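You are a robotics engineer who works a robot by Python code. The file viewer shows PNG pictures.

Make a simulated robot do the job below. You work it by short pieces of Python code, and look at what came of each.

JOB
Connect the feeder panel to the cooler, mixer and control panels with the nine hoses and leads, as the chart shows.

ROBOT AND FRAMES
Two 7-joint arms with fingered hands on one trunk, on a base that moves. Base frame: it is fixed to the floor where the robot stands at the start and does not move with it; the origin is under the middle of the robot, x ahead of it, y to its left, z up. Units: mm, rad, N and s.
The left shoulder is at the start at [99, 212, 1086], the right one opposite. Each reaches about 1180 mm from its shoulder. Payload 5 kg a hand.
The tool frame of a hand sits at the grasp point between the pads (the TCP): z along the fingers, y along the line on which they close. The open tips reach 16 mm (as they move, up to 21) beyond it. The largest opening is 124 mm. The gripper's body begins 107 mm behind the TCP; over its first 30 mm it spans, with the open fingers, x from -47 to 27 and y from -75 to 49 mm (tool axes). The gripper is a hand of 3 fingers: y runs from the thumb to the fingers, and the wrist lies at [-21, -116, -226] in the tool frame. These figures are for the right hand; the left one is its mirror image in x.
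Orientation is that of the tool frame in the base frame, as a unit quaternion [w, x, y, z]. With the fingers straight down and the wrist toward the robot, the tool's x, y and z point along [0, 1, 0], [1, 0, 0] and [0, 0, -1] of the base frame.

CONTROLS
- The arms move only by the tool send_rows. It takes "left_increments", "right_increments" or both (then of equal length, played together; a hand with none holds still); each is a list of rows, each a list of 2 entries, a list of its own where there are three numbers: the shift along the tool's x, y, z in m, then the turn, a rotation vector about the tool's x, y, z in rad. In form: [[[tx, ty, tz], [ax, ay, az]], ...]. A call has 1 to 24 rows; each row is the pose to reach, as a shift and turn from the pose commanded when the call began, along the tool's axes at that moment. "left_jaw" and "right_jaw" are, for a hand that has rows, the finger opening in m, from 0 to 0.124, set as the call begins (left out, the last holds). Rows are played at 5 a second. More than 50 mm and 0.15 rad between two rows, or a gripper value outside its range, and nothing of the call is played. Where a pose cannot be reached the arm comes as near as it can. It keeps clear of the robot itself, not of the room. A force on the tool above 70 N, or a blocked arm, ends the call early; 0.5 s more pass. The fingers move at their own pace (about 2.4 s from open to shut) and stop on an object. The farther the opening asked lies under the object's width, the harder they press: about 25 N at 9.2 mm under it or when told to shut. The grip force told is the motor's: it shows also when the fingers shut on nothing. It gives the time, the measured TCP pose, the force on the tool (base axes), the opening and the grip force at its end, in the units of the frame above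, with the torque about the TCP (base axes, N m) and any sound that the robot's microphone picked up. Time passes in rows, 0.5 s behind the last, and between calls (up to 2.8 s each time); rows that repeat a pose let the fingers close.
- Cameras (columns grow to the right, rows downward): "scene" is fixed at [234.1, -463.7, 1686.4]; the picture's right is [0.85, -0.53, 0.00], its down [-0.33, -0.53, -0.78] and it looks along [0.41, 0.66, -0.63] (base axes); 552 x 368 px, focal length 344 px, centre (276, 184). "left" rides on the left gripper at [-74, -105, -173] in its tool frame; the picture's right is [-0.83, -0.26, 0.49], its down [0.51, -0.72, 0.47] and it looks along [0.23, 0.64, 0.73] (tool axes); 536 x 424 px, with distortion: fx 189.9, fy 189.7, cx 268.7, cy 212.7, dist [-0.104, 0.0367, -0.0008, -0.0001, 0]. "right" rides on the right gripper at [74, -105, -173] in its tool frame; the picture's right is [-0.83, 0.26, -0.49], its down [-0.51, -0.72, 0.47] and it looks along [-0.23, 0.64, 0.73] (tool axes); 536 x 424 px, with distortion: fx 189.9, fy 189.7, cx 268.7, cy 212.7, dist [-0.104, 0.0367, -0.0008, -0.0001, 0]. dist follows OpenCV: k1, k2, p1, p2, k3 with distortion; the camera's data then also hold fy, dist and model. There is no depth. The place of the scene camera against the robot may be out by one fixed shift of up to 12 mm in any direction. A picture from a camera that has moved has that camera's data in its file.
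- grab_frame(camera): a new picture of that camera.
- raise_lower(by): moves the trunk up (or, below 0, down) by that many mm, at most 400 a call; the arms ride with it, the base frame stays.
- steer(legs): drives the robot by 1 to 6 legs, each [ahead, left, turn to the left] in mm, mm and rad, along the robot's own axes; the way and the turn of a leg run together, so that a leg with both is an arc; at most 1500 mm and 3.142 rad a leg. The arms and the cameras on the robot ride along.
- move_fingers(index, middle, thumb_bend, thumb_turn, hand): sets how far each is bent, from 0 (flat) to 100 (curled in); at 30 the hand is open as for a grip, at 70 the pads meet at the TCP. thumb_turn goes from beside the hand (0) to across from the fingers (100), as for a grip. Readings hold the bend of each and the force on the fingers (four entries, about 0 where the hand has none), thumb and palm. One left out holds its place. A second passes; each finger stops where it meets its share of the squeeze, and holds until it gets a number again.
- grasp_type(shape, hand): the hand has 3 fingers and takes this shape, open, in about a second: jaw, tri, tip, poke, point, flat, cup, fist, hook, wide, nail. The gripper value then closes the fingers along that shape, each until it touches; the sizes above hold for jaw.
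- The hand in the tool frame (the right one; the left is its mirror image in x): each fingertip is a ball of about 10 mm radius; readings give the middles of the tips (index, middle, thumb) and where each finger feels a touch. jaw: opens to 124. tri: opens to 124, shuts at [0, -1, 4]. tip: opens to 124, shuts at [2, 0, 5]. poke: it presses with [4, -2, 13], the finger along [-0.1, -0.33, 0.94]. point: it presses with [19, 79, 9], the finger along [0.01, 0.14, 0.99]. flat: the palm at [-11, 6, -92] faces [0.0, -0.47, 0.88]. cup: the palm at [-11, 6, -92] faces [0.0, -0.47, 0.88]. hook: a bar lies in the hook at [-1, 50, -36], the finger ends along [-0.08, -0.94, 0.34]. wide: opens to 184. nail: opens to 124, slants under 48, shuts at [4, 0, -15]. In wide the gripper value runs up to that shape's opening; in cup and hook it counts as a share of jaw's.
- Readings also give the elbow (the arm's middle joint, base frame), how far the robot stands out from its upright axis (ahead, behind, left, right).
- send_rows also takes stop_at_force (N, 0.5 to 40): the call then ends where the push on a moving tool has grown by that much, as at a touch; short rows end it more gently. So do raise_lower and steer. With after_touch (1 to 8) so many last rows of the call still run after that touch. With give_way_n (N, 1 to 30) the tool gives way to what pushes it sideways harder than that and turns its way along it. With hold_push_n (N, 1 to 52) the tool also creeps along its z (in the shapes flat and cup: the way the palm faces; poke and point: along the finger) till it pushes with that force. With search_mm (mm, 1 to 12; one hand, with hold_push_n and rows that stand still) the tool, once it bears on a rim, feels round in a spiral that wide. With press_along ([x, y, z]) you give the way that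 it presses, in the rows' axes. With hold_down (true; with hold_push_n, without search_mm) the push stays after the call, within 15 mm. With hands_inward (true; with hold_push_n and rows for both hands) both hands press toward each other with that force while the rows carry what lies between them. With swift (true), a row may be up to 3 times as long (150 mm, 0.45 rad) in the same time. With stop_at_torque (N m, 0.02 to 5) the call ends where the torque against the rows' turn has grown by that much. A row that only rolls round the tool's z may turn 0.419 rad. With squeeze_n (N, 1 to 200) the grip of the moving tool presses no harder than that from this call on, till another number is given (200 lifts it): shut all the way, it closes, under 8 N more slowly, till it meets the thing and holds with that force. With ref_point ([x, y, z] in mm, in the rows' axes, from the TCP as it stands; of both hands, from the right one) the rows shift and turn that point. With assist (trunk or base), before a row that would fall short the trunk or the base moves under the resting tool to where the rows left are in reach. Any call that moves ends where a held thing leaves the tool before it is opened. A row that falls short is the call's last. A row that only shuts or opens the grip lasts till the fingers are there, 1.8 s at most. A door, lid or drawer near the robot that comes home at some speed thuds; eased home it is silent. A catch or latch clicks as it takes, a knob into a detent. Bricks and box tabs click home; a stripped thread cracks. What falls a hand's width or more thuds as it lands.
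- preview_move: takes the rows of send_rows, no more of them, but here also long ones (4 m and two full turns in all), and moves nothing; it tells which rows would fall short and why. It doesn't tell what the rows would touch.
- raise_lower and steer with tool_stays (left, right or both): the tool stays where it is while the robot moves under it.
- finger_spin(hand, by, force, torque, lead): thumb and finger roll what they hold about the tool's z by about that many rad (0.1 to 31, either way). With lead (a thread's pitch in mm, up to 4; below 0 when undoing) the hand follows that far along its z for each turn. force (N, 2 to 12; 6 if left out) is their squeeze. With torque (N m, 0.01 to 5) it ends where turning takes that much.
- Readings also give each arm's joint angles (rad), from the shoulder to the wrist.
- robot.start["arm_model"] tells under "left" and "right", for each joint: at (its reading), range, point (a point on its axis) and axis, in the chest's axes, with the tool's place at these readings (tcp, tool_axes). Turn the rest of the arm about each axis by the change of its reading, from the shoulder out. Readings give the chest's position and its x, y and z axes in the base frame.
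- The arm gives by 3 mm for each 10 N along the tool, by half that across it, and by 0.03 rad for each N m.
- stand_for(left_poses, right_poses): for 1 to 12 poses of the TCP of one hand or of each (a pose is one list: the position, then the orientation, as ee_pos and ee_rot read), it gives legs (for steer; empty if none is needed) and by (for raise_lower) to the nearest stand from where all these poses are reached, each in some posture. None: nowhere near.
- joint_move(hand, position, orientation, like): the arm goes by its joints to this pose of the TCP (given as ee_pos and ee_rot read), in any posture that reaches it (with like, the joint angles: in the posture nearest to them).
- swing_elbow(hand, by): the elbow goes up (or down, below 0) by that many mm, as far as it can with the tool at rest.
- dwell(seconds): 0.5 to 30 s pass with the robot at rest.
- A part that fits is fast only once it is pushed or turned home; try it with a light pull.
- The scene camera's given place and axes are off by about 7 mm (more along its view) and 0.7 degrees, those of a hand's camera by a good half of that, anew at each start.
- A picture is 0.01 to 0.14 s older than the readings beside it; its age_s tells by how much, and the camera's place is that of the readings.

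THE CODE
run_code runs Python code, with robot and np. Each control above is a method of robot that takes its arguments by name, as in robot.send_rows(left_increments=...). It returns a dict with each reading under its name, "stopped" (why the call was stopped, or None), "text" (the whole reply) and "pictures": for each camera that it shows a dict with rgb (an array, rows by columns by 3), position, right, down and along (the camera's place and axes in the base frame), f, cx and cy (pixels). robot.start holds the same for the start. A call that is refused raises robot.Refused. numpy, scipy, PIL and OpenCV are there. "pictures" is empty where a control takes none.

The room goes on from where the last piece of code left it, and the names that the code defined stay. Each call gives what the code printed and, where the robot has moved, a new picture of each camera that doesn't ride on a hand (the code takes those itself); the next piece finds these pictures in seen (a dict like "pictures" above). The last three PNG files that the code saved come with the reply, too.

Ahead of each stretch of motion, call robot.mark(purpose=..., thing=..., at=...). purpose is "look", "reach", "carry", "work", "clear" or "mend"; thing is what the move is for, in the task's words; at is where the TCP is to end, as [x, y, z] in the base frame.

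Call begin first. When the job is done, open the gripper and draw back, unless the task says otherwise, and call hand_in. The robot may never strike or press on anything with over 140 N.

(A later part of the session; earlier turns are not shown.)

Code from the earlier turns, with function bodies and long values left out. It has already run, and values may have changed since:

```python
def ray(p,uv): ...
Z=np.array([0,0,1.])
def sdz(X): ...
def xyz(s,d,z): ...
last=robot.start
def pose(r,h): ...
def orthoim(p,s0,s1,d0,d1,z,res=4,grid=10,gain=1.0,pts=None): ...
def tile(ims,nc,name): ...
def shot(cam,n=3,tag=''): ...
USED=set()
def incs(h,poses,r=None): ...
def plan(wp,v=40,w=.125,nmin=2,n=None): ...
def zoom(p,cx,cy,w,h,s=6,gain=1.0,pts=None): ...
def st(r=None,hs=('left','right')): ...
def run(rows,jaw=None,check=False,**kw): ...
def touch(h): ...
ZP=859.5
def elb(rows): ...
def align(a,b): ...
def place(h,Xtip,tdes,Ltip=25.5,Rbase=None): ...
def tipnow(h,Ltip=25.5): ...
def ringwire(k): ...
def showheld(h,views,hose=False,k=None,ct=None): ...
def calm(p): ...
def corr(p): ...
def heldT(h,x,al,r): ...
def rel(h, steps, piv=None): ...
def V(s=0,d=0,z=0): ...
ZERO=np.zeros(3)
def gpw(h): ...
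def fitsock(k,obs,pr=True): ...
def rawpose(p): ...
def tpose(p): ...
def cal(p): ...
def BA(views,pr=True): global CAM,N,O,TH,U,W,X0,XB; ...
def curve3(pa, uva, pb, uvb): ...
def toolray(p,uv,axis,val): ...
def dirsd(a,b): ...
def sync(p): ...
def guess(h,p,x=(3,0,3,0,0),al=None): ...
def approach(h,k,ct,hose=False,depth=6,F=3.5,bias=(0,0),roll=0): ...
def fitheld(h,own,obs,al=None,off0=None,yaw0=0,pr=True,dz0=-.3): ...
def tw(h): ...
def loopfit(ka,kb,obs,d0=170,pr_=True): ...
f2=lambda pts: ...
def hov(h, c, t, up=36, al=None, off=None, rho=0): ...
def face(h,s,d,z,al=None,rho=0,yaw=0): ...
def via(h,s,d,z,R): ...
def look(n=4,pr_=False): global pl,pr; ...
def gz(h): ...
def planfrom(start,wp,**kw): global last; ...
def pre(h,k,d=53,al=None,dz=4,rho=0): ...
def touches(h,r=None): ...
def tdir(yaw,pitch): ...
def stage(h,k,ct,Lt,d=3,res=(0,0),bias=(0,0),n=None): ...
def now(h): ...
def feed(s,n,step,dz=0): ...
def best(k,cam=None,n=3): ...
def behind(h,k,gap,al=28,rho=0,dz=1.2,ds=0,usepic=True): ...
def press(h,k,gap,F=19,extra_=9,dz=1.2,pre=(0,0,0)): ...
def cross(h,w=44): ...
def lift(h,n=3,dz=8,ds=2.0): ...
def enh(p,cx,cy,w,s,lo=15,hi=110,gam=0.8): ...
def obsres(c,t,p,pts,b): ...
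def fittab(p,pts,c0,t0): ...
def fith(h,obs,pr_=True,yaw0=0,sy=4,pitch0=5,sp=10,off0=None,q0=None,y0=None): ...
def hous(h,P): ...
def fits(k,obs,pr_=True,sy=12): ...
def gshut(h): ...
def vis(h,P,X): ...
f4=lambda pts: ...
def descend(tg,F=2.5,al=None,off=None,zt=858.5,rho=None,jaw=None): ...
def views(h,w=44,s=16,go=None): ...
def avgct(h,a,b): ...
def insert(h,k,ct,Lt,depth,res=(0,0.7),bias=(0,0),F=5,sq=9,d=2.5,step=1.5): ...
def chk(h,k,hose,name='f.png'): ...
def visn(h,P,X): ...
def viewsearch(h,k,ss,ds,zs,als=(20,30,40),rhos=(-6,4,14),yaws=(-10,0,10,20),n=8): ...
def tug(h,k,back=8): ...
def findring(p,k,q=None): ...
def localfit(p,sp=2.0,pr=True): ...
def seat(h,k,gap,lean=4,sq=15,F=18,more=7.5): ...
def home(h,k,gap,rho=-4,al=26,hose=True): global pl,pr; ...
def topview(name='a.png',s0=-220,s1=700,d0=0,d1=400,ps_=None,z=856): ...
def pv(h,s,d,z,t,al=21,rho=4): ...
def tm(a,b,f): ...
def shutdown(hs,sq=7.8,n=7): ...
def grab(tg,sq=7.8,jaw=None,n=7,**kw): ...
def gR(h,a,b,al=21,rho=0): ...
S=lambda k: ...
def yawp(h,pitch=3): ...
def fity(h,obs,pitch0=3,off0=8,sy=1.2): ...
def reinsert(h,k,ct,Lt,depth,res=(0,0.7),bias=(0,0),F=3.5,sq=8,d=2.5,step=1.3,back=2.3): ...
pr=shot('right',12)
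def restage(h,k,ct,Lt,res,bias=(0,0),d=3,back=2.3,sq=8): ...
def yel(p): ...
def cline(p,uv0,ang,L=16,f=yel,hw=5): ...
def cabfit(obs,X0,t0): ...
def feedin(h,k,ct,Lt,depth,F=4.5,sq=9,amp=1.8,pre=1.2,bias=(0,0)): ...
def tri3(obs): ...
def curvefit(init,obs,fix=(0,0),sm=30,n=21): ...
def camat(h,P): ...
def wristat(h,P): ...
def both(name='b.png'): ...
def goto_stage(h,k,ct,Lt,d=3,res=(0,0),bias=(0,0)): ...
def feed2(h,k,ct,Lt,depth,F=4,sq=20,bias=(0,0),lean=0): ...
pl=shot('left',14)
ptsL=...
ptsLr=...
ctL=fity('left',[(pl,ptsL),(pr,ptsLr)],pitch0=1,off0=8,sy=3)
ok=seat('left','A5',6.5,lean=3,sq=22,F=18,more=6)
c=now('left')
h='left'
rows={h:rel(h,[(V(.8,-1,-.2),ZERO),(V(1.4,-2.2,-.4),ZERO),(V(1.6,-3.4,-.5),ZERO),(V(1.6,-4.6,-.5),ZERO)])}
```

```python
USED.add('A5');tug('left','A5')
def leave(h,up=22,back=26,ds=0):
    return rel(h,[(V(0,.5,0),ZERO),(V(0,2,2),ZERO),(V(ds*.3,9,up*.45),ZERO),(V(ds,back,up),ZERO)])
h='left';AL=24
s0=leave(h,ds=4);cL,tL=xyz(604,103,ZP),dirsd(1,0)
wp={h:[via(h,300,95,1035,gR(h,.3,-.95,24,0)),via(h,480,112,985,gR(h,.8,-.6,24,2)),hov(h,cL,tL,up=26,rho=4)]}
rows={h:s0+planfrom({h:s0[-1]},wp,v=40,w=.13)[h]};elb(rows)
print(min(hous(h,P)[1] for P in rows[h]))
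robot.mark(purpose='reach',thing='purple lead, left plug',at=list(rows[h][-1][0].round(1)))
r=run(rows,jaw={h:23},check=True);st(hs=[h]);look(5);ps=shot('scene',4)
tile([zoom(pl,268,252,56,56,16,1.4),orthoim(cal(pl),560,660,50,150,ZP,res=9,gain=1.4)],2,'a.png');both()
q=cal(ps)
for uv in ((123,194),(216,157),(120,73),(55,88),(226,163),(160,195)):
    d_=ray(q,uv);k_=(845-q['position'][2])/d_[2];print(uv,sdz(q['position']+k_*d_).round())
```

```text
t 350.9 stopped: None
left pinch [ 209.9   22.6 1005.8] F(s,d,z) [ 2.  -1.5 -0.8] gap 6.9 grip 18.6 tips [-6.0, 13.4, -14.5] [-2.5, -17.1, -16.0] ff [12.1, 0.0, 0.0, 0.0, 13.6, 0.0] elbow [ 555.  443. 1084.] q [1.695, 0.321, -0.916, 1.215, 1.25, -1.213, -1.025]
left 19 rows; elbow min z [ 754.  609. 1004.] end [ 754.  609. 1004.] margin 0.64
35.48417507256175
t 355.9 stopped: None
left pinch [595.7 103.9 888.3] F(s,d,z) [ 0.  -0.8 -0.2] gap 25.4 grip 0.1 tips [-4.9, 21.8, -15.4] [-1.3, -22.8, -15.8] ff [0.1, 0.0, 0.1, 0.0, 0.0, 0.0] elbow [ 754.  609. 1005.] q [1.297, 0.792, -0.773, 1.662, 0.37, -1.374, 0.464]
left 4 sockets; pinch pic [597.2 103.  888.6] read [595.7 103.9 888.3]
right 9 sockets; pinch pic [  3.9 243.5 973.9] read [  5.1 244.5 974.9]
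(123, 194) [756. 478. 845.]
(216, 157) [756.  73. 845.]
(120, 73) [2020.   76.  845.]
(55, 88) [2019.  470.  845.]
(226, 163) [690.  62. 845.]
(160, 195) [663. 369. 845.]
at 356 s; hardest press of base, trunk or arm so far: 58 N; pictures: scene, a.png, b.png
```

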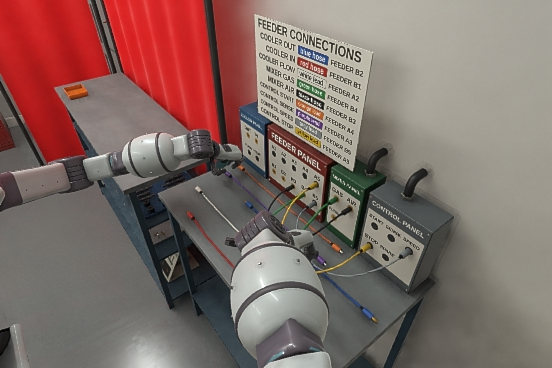

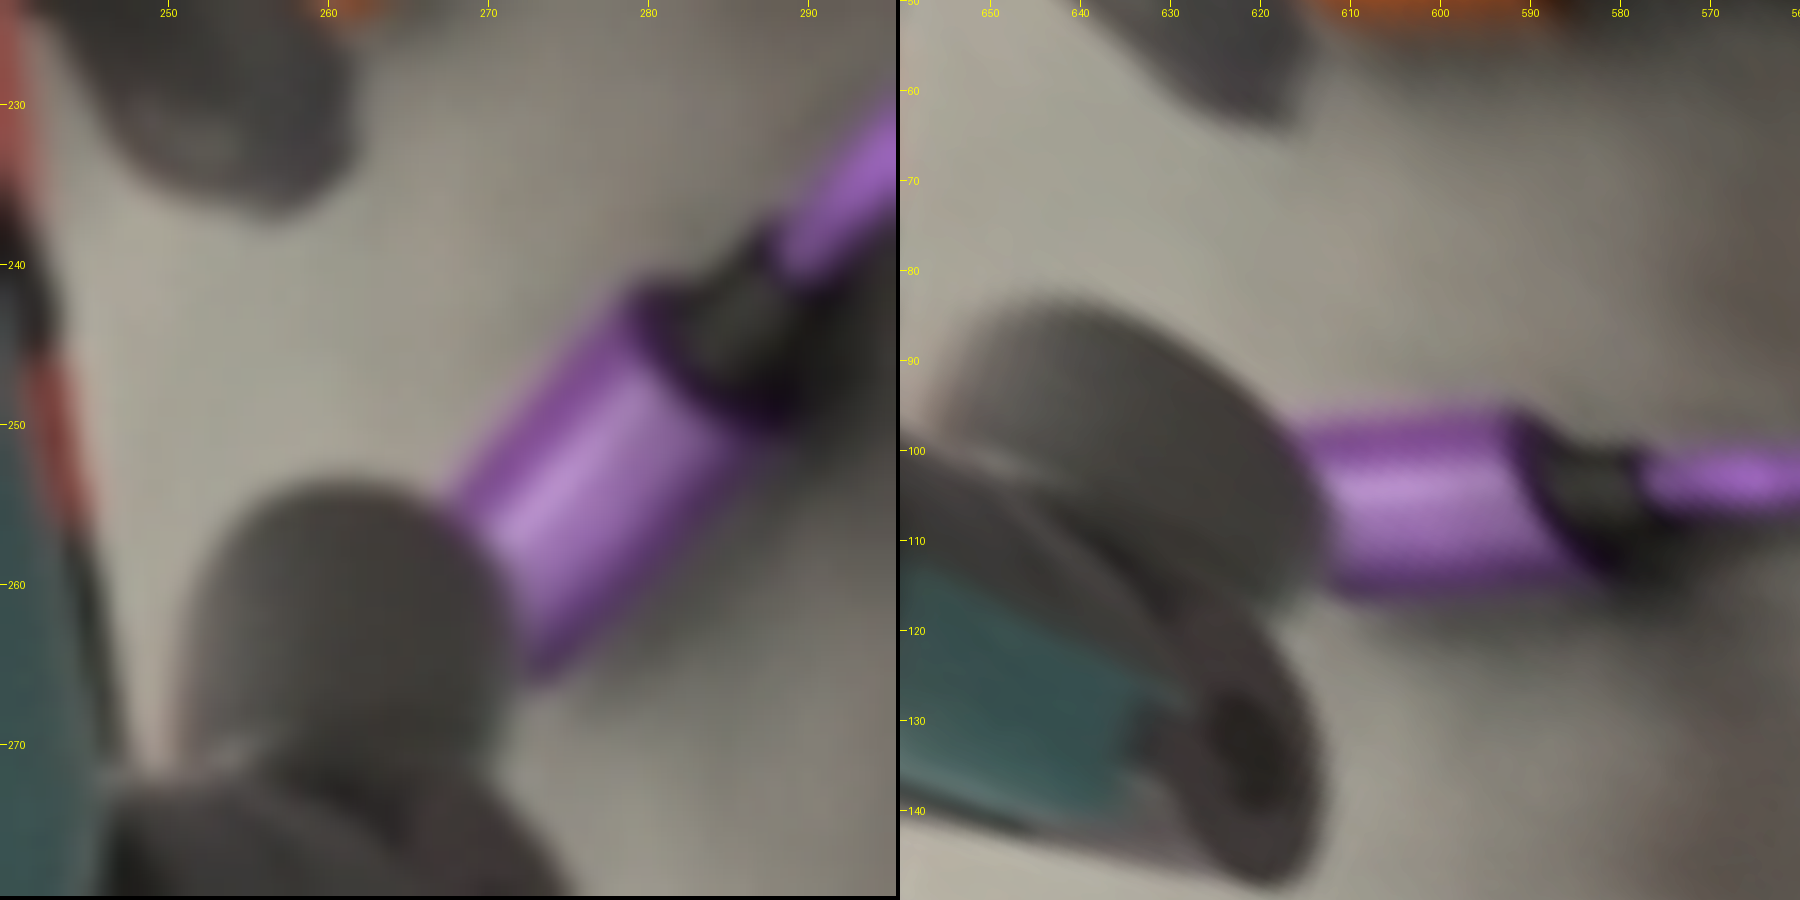

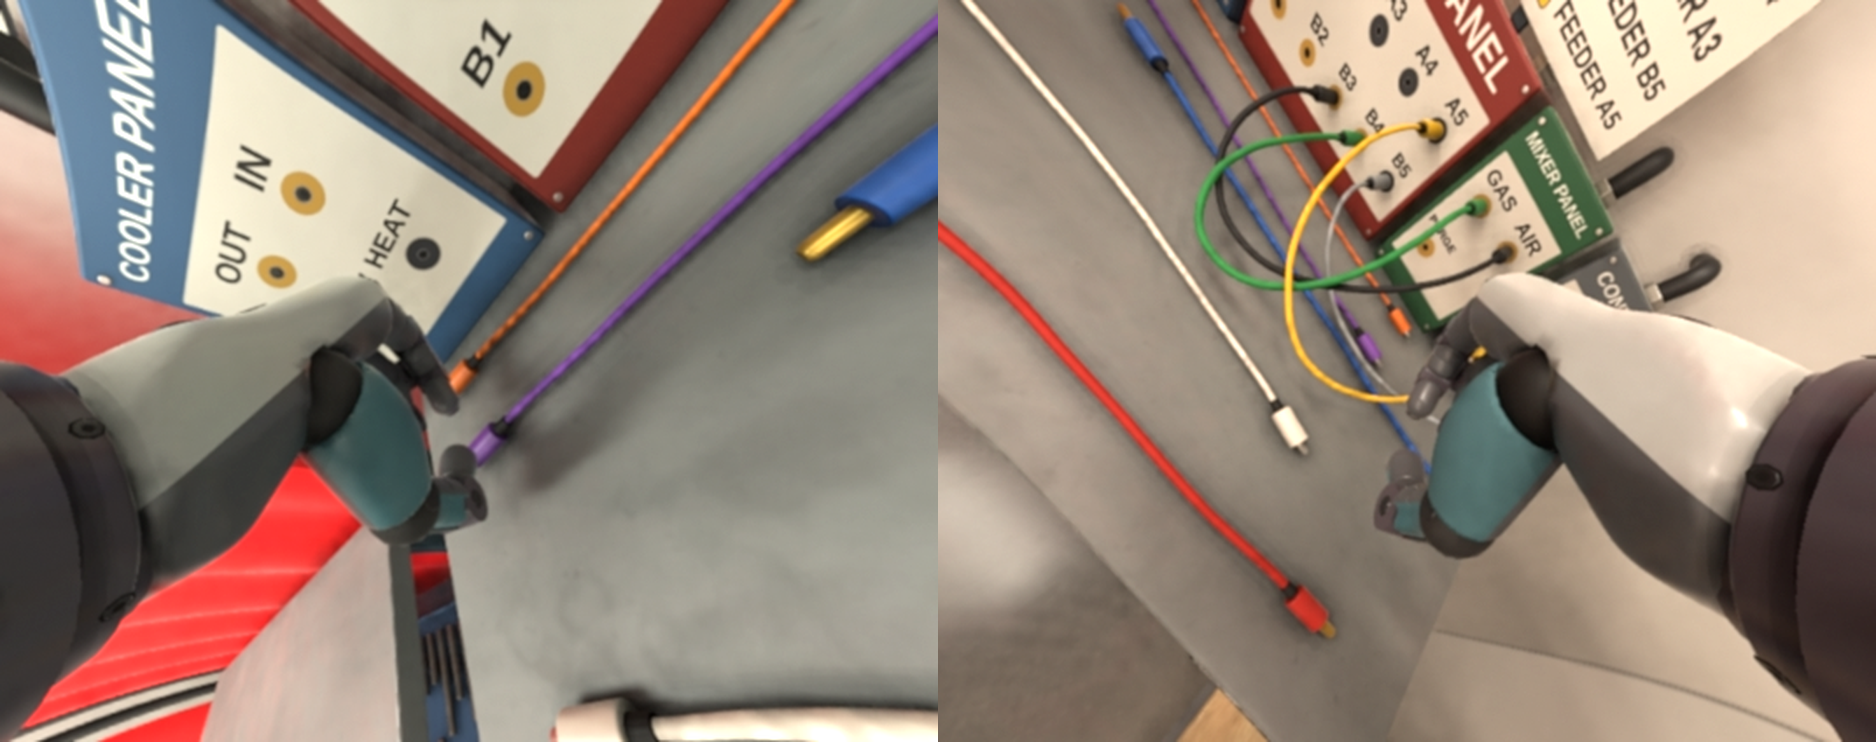

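```python
pp=[('R',(279.8,241.3)),('R',(282,241.3)),('R',(289.6,248.5)),('edge',(270,250.9)),('edge',(275,245.4)),('edge',(276,264)),('edge',(282,257.6)),('axis',(289.3,238.8)),('axis',(285.5,243.2)),((-25),(289.0,239.3))]
c1,t1=fittab(pl,pp,cL,tL)
robot.mark(purpose='reach',thing='purple lead, left plug',at=list((pose(last,h)[0]-Z*27).round(1)))
ok=grab({h:(c1,t1)},jaw={h:22})
look(5);tile([zoom(pl,257,248,44,44,20,1.7)],1,'a.png')
```

```text
table fit centre [601.41 106.14 859.5 ] dir(s,d) 0.9946654024863519 0.10315394852676905 cost 5.1 [-1.6 -0.7  1.4 -0.4 -1.1 -1.1 -1.  -0.6 -0.5 -0.2  0.9 -0.1  0.2  0.3]
left shift [-2.3  0.9  0. ] turn 5.9
>> stopped in row 6 (left hand): the force on the tool changed by as much as was asked; the commanded pose now lies on the row's line, as far along as the tool got
t 358.0 stopped: stopped in row 6 (left hand): the force on the tool changed by as much as was asked; the commanded pose now lies on the row's line, as far along as the tool got
left pinch [592.9 103.5 862.1] F(s,d,z) [-0.6 -0.5 -0.2] gap 21.4 grip 0.0 tips [-4.7, 20.4, -14.1] [-2.6, -22.0, -16.7] ff [0.0, 0.1, 0.1, 0.0, 0.4, 0.0] elbow [737. 605. 989.] q [1.276, 0.752, -0.78, 1.634, 0.281, -1.421, 0.559]
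t 360.0 stopped: None
left pinch [592.1 104.1 861.5] F(s,d,z) [ 0.8 -0.8  4.6] gap 9.1 grip 7.6 tips [-5.9, 13.0, -13.8] [-3.0, -16.5, -17.1] ff [10.0, 0.0, 0.1, 0.0, 6.1, 0.0] elbow [741. 605. 986.] q [1.274, 0.752, -0.78, 1.632, 0.279, -1.419, 0.56]
['left_touch: [[-6.7, 6.0, -9.8], -, [-4.7, -8.6, -15.3]]']
left 4 sockets; pinch pic [593.8 104.3 862.4] read [592.1 104.1 861.5]
right 9 sockets; pinch pic [  3.8 243.8 974.2] read [  5.  244.8 975. ]
at 360 s; hardest press of base, trunk or arm so far: 58 N; pictures: scene, a.png
```

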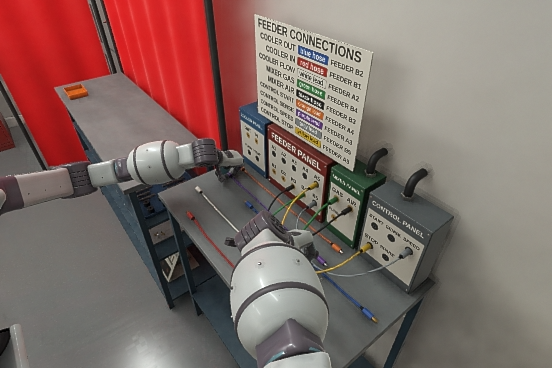

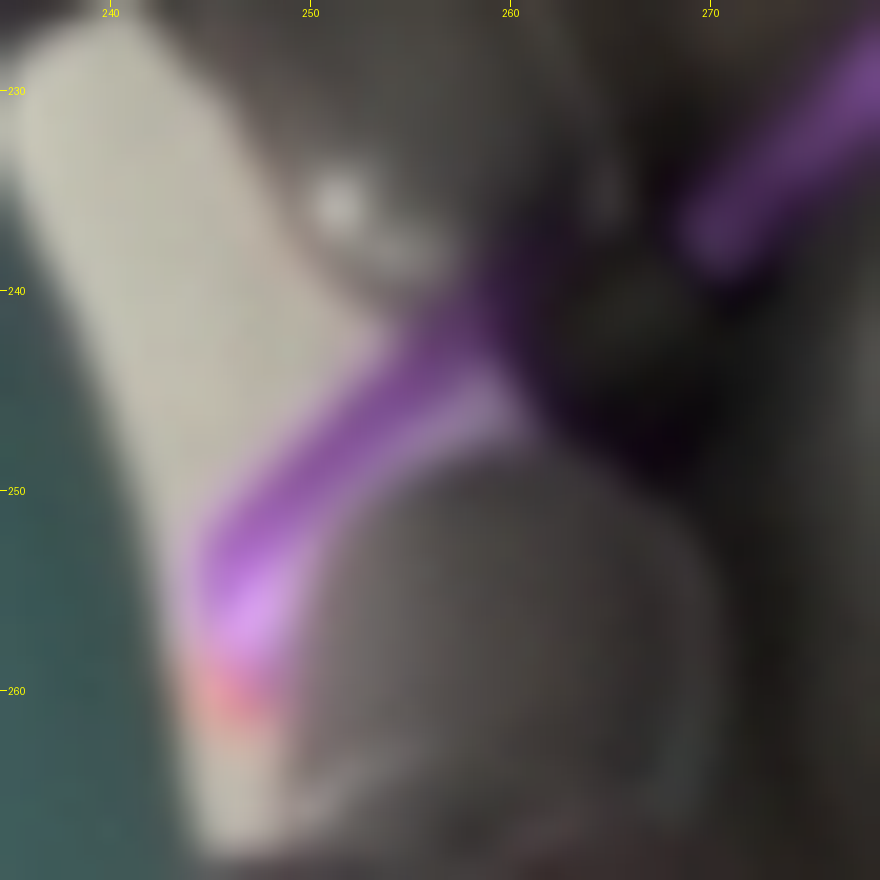

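```python
l0=rel('left',[(V(0,0,3),ZERO),(V(2,0,9),ZERO),(V(9,1,17),ZERO)])
wp={'left':[via('left',690,122,900,gR('left',.99,.12,24,3)),via('left',830,142,908,gR('left',.99,.12,24,2)),via('left',972,162,908,gR('left',.99,.12,24,2))],
    'right':[via('right',230,240,990,gR('right',-.98,-.2,20,2)),via('right',400,170,960,gR('right',-1,-.12,24,4)),via('right',452,122,905,gR('right',-1,-.08,24,4))]}
P=pose(last,'right');rr=planfrom({'left':l0[-1]},wp,n=19)
rows={'left':l0+rr['left'],'right':[P]*3+rr['right']};elb(rows)
for a,b in zip(rows['left'][::3],rows['right'][::3]): print(sdz(a[0]).round(),camat('left',a).round(),sdz(b[0]).round(),camat('right',b).round(),wristat('right',b).round())
for h in rows: print(robot.preview_move(**{h+'_increments':incs(h,rows[h])})['text'][:200])
```

```text
left 22 rows; elbow min z [737. 605. 988.] end [ 855.  715. 1085.] margin 0.58
right 22 rows; elbow min z [ 108.  412. 1220.] end [ 108.  412. 1220.] margin 0.26
[603. 103. 852.] [453. 202. 972.] [ -2. 241. 962.] [  70.  383. 1107.] [  -5.  366. 1184.]
[619. 105. 868.] [469. 204. 988.] [  8. 241. 963.] [  81.  382. 1107.] [   6.  366. 1185.]
[676. 115. 880.] [ 526.  211. 1001.] [ 84. 238. 967.] [ 169.  377. 1108.] [  94.  366. 1187.]
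[741. 126. 889.] [ 590.  220. 1012.] [170. 230. 970.] [ 267.  367. 1106.] [ 193.  362. 1187.]
[806. 136. 893.] [ 656.  229. 1017.] [255. 216. 968.] [ 363.  350. 1099.] [ 292.  351. 1182.]
[872. 145. 895.] [ 722.  237. 1019.] [335. 188. 956.] [ 453.  319. 1081.] [ 384.  325. 1166.]
[938. 155. 896.] [ 788.  247. 1020.] [405. 148. 925.] [ 529.  276. 1046.] [ 463.  285. 1132.]
[982. 161. 896.] [ 832.  253. 1020.] [442. 118. 893.] [ 571.  243. 1013.] [ 504.  254. 1099.]
every row is in reach
left fingertips at the last pose, as now bent (base frame): [[567.0, 954.0, 907.0], [550.0, 944.0, 964.0], [538.0, 949.0, 910.0]]
right hand would fall short: row 18, 19, 20, 21, 22 (row 18: the arm would meet the other arm; short by 5.0 mm and 0.0 rad; the last pose is in reach with the trunk moved by -50.0 mm; with assist the
at 360 s; hardest press of base, trunk or arm so far: 58 N; pictures: scene
```

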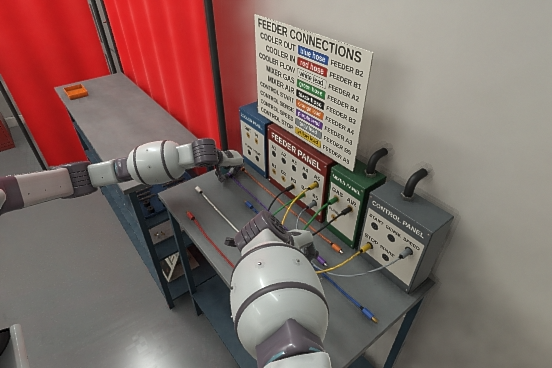

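```python
robot.mark(purpose='carry',thing='purple lead (draw it out from under the loops)',at=list(rows['left'][-1][0].round(1)))
r=run(rows,jaw={'left':0,'right':23},squeeze_n=20);st();touch('left');look(4);both()
tile([zoom(pl,257,248,44,44,20,1.7),orthoim(cal(pr),380,520,60,180,ZP,res=7,gain=1.7)],2,'a.png')
```

```text
t 365.1 stopped: None
left pinch [974.1 161.5 908.6] F(s,d,z) [-0.1 -0.1 -0.6] gap 8.0 grip 8.6 tips [-5.9, 13.0, -13.8] [-3.0, -16.5, -17.1] ff [7.9, 0.0, 0.1, 0.0, 7.9, 0.1] elbow [ 855.  715. 1082.] q [1.211, 1.133, -0.586, 1.3, 0.73, -1.014, 0.086]
right pinch [451.3 118.4 905.4] F(s,d,z) [0.1 0.3 0.2] gap 23.4 grip 0.0 tips [5.1, 21.8, -13.9] [3.0, -22.9, -16.0] ff [0.1, 0.1, 0.0, 0.0, 0.0, 0.1] elbow [  98.  412. 1175.] q [1.96, -0.115, -1.726, 1.15, 0.728, -1.522, 1.169]
['left_touch: [[-3.7, 5.5, -10.9], -, [-3.8, -8.8, -14.2]]']
left no sockets
left 0 sockets; pinch pic [974.1 159.6 908.8] read [974.1 161.5 908.6]
right 6 sockets; pinch pic [450.2 118.5 904.9] read [451.3 118.4 905.4]
at 365 s; hardest press of base, trunk or arm so far: 58 N; pictures: scene, b.png, a.png
```

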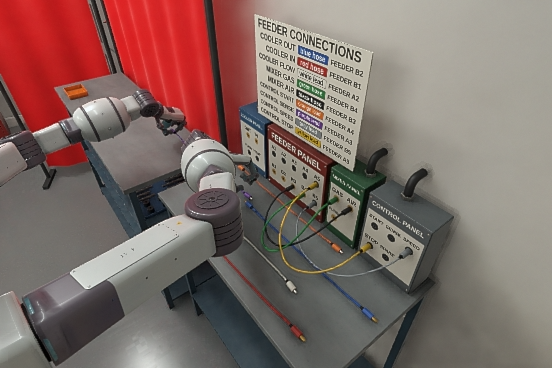

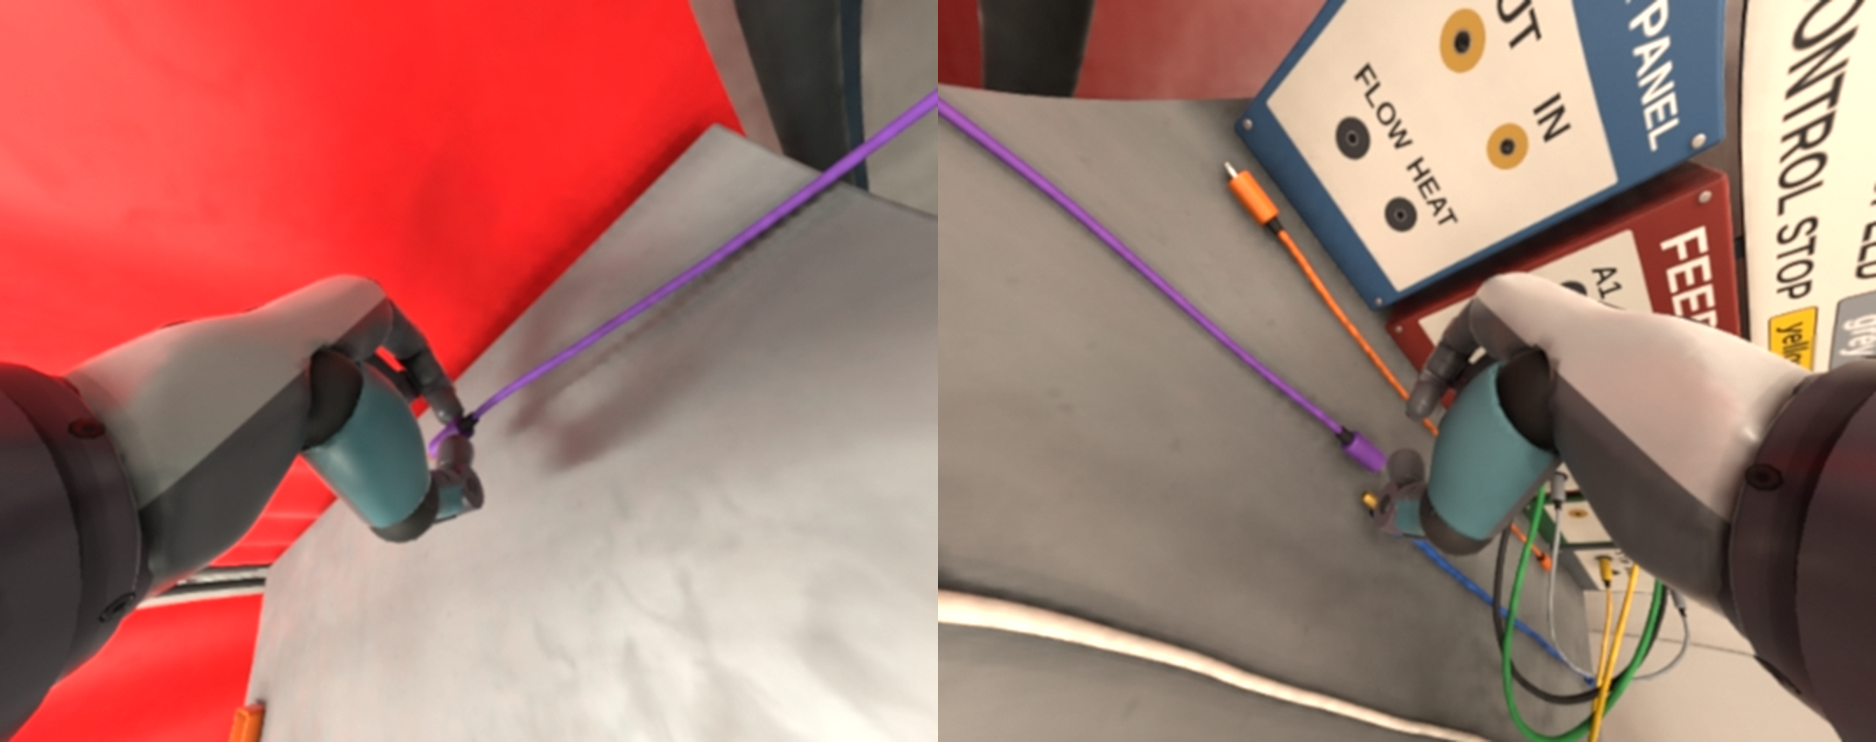

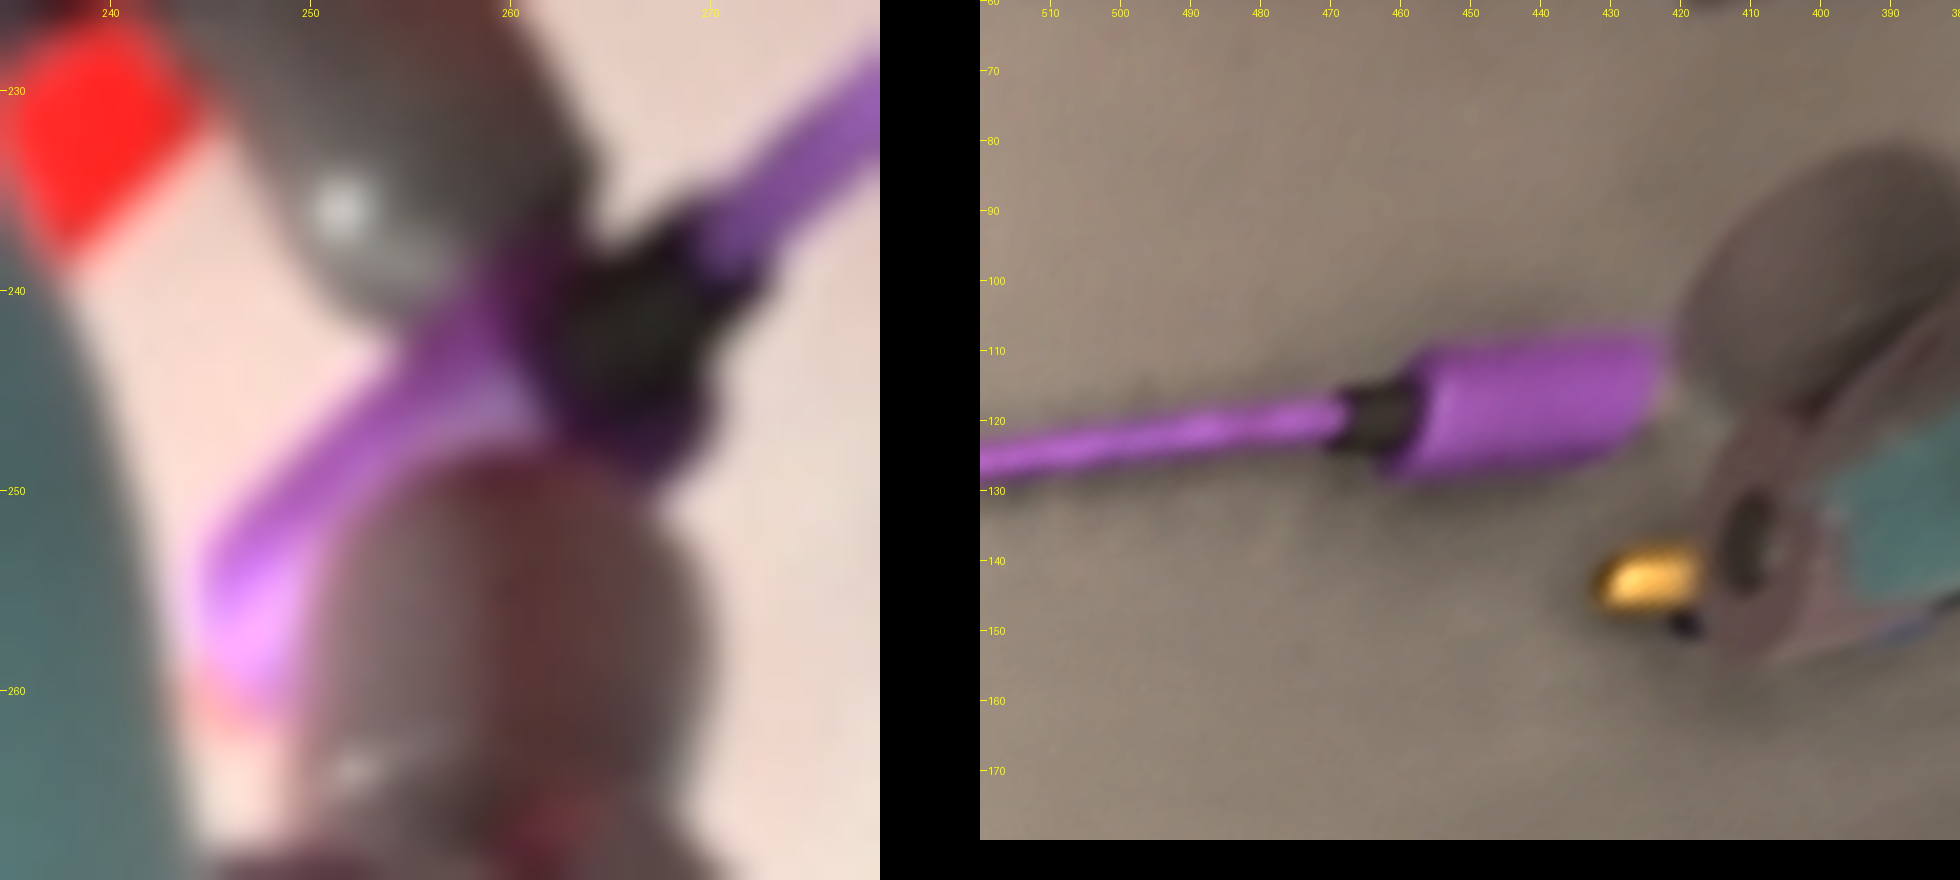

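```python
h='right';OFF=7.2
cR,tR=xyz(443.4,117.8,ZP),dirsd(-.995,-.09)
sync(pr);rows=plan({h:[hov(h,cR,tR,up=20,rho=4)]},v=14,w=.06)
robot.mark(purpose='reach',thing='purple lead, right plug',at=list(hov(h,cR,tR,up=0,rho=4)[0].round(1)))
r=run(rows);pr=shot('right',5);localfit(pr)
tile([zoom(pr,262,250,50,50,18,1.8),orthoim(cal(pr),410,500,75,165,ZP,res=10,gain=1.7)],2,'a.png')
```

```text
right dv [ 1.   -0.87  1.31  0.35 -0.2   0.74] cost 0.8 {'IN': (1.0, [-0.0, -0.0]), 'FLOW': (1.0, [0.1, 0.0]), 'HEAT': (1.0, [0.1, 0.0]), 'A1': (1.0, [-0.1, 0.0]), 'OUT': (np.float64(0.6), [-0.0, -0.1])}
at 366 s; hardest press of base, trunk or arm so far: 58 N; pictures: scene, a.png
```

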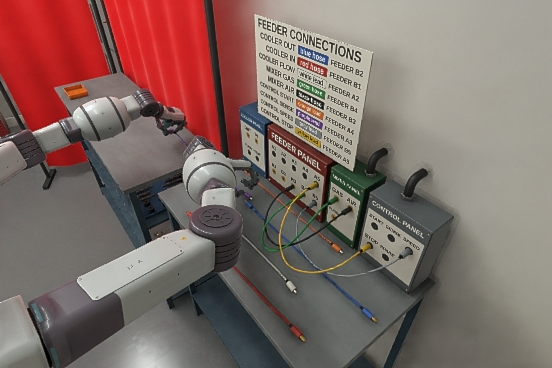

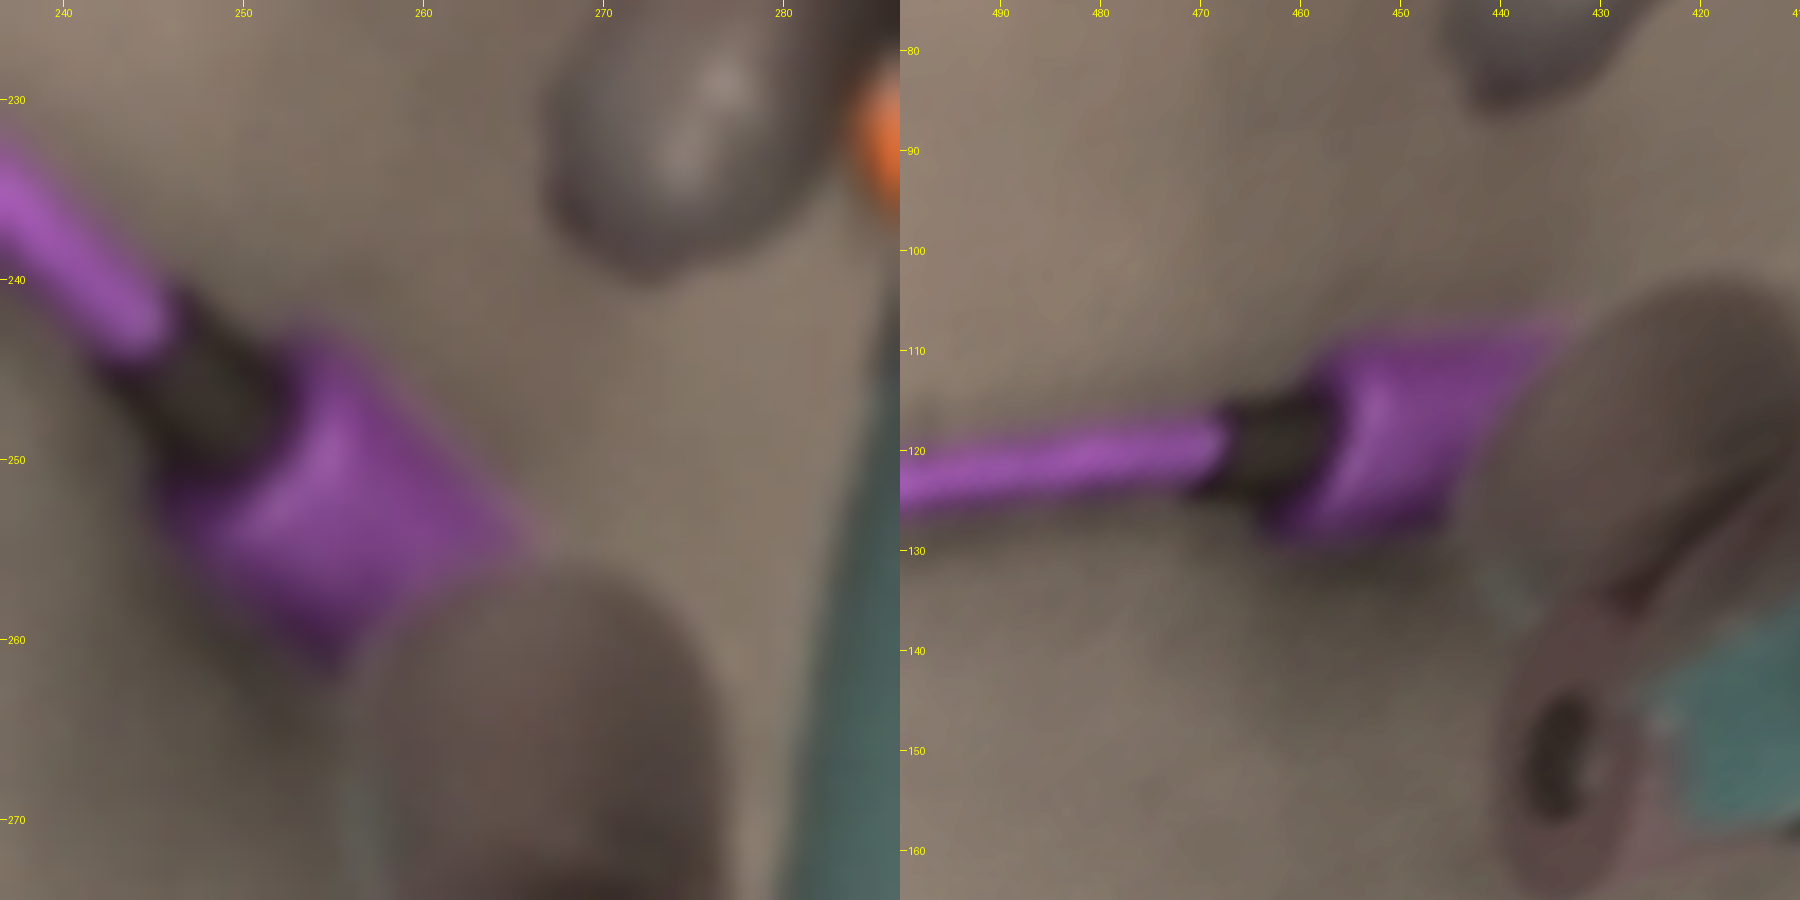

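```python
OFF=6.8
ok=grab({h:(xyz(443.5,117.6,ZP),tR)},jaw={h:22})
look(6);pr_tab=pr;tile([zoom(pr,270,248,44,44,20,2.0)],1,'a.png')
```

```text
right shift [-0.4 -0.4  0. ] turn 0.3
>> stopped in row 5 (right hand): the force on the tool changed by as much as was asked; the commanded pose now lies on the row's line, as far along as the tool got
t 368.2 stopped: stopped in row 5 (right hand): the force on the tool changed by as much as was asked; the commanded pose now lies on the row's line, as far along as the tool got
right pinch [451.4 118.6 862.3] F(s,d,z) [-0.4 -0.3 -0.3] gap 23.8 grip 0.1 tips [5.1, 21.8, -13.9] [3.0, -22.9, -16.0] ff [0.0, 0.0, 0.0, 0.0, 0.2, 0.1] elbow [  94.  423. 1119.] q [1.831, -0.115, -1.634, 1.119, 0.562, -1.522, 1.112]
t 370.1 stopped: None
right pinch [451.7 119.4 861.9] F(s,d,z) [0.1 0.2 1.7] gap 9.7 grip 7.1 tips [5.7, 13.5, -15.1] [3.3, -16.6, -17.2] ff [7.2, 0.0, 0.0, 0.0, 5.2, 0.0] elbow [  98.  424. 1117.] q [1.829, -0.115, -1.634, 1.117, 0.56, -1.522, 1.114]
['right_touch: [[7.0, 6.0, -11.0], -, [3.1, -9.2, -15.1]]']
left no sockets
left 0 sockets; pinch pic [973. 161. 909.] read [974.4 161.4 908.9]
right 4 sockets; pinch pic [451.4 118.1 861.8] read [451.7 119.4 861.9]
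at 370 s; hardest press of base, trunk or arm so far: 58 N; pictures: scene, a.png
```

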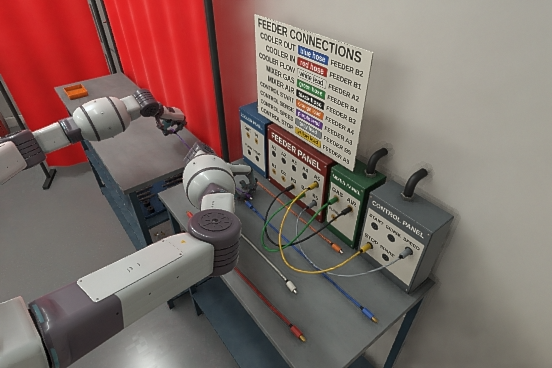

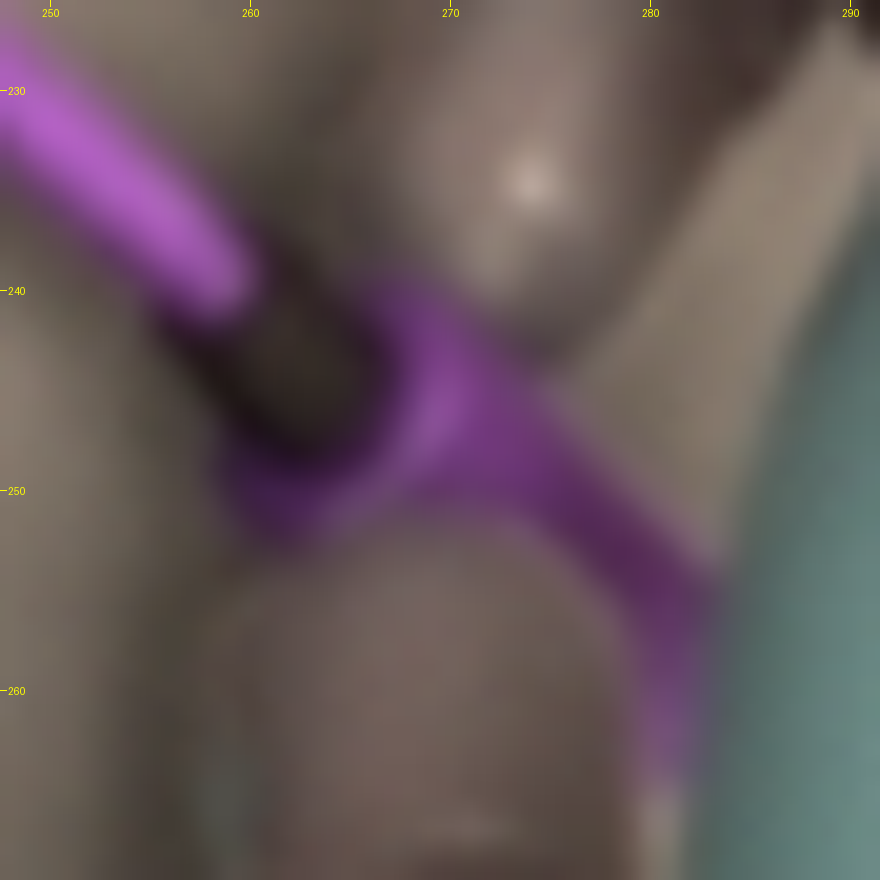

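```python
pp=[('R',(268,239.2)),('R',(266,240)),('R',(258.2,248.5)),('R',(260,252.7)),('edge',(272,242.2)),('edge',(277,247.6)),('edge',(282,253)),('axis',(258,239)),('axis',(262.5,243.7))]
c1,t1=fittab(pr,pp,cR,tR);x,R=tpose(pr);print('tool',R.T@(c1-x),R.T@t1)
ct=fity('right',[(pr,pp)],pitch0=0,off0=7);ct=fity('right',[(pr,pp+[('F',(280.5,265.3))])],pitch0=0,off0=7,sy=3)
lf={'right':rel('right',[(V(0,0,3),ZERO),(V(1,.5,9),ZERO),(V(1,3,19),ZERO)]),'left':rel('left',[(V(-1,0,2),ZERO),(V(-5,1,7),ZERO),(V(-13,4,16),ZERO)])}
wp={'right':[via('right',410,175,965,gR('right',-.97,-.22,24,3)),via('right',255,245,1030,gR('right',-.85,-.52,24,1)),via('right',50,215,1042,gR('right',-.45,-.89,24,-2)),via('right',-65,105,1018,gR('right',-.06,-1,23,-6)),face('right',S('SENSE')[0],43,S('SENSE')[2]+4,23,-6)],
    'left':[via('left',890,205,990,gR('left',.99,-.1,24,2)),via('left',710,255,1035,gR('left',.87,-.5,24,1)),via('left',480,215,1042,gR('left',.48,-.88,24,0)),via('left',340,105,1018,gR('left',.08,-1,23,-3)),face('left',S('A3')[0],43,S('A3')[2]+4,23,-3)]}
rr=planfrom({k:lf[k][-1] for k in lf},wp,v=36,w=.1);rows={k:lf[k]+rr[k] for k in lf};elb(rows)
for a,b in zip(rows['left'][::2],rows['right'][::2]):
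    A=sdz(a[0]+a[1]@gz('left'));B=sdz(b[0]+b[1]@gz('right'));print(A.round(),B.round(),round(np.linalg.norm(A-B)),np.linalg.norm(camat('left',a)-camat('right',b)).round())
```

```text
table fit centre [444.95 119.95 859.5 ] dir(s,d) -0.9969667842163022 -0.07782821576655558 cost 1.2 [ 1.  -0.6  0.1  1.   0.2  0.1 -0.   0.3  0.1  0.1  0.1 -0. ]
tool [ -0.31  -4.14 -11.7 ] [-0.91 -0.01  0.41]
yaw prior 2.5
right pitch,yaw,off,dy,dz [-3.3   2.55  8.51 -0.3  -1.4 ] bias [0.   0.07] cost 2.2 
  tip(27) [416.46 113.21 855.5 ] +- [0.84 1.04 1.25] dir(s,z) deg [-81.4   -3.01] tool c,t [-1.05 -1.56 -8.32] [-0.89  0.04  0.46]
yaw prior 2.5
right pitch,yaw,off,dy,dz [-2.29  1.7   8.47 -0.33 -1.37] bias [0.   0.08] cost 2.3 
  tip(27) [416.33 113.79 856.1 ] +- [0.83 1.04 1.15] dir(s,z) deg [-82.58  -2.07] tool c,t [-1.15 -1.71 -8.46] [-0.9   0.03  0.44]
right 27 rows; elbow min z [  97.  423. 1120.] end [-310.  522. 1197.] margin 0.29
left 27 rows; elbow min z [ 739.  558. 1058.] end [ 624.  472. 1076.] margin 0.52
[974. 162. 911.] [451. 120. 865.] 527 270.0
[962. 166. 925.] [452. 123. 881.] 514 257.0
[937. 179. 946.] [438. 138. 905.] 502 257.0
[881. 203. 981.] [404. 168. 949.] 480 263.0
[ 820.  224. 1007.] [359. 196. 984.] 462 279.0
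[ 755.  240. 1022.] [ 305.  220. 1008.] 450 305.0
[ 687.  244. 1032.] [ 245.  233. 1024.] 442 343.0
[ 619.  239. 1038.] [ 182.  233. 1034.] 437 388.0
[ 552.  226. 1039.] [ 119.  224. 1038.] 433 437.0
[ 487.  205. 1038.] [  59.  204. 1038.] 429 484.0
[ 427.  173. 1033.] [   5.  171. 1033.] 422 527.0
[ 375.  129. 1023.] [ -39.  125. 1023.] 414 559.0
[ 334.   75. 1012.] [ -71.   72. 1012.] 406 582.0
[ 321.   43. 1006.] [ -81.   43. 1007.] 403 590.0
at 370 s; hardest press of base, trunk or arm so far: 58 N; pictures: none, as the robot has not moved
```

```python
rr=planfrom({k:lf[k][-1] for k in lf},wp,n=21);rows={k:lf[k]+rr[k] for k in lf}
robot.mark(purpose='carry',thing='purple lead',at=list(rows['right'][-1][0].round(1)))
r=run(rows,jaw={'left':0,'right':0},squeeze_n=20);st();touch('left');touch('right');look(10);both()
tile([zoom(pl,257,248,44,44,20,1.7),zoom(pr,270,248,44,44,20,2.0)],2,'a.png')
```

```text
t 375.6 stopped: None
left pinch [ 320.7   42.6 1007.1] F(s,d,z) [ 0.2  0.1 -0.5] gap 7.7 grip 8.5 tips [-5.9, 13.0, -13.8] [-3.4, -16.7, -16.2] ff [8.2, 0.0, 0.0, 0.1, 8.1, 0.1] elbow [ 620.  472. 1076.] q [1.637, 0.464, -0.826, 1.276, 1.346, -1.314, -1.127]
right pinch [ -79.9   41.9 1003.3] F(s,d,z) [-0.1 -0.9  0.3] gap 7.1 grip 8.8 tips [6.0, 13.2, -14.4] [3.4, -17.3, -16.8] ff [7.9, 0.0, 0.0, 0.0, 7.8, 0.0] elbow [-308.  525. 1193.] q [1.927, 0.789, -1.367, 1.196, 1.854, -1.127, -1.408]
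['left_touch: [[-5.2, 7.0, -11.6], -, [-3.9, -8.7, -11.8]]']
['right_touch: [[4.9, 5.9, -12.3], -, [3.2, -8.8, -13.0]]']
left 8 sockets; pinch pic [ 320.4   41.1 1006.1] read [ 320.7   42.6 1007.1]
right 5 sockets; pinch pic [ -78.8   41.  1003.7] read [ -79.9   41.9 1003.3]
at 386 s; hardest press of base, trunk or arm so far: 58 N; pictures: scene, b.png, a.png
```

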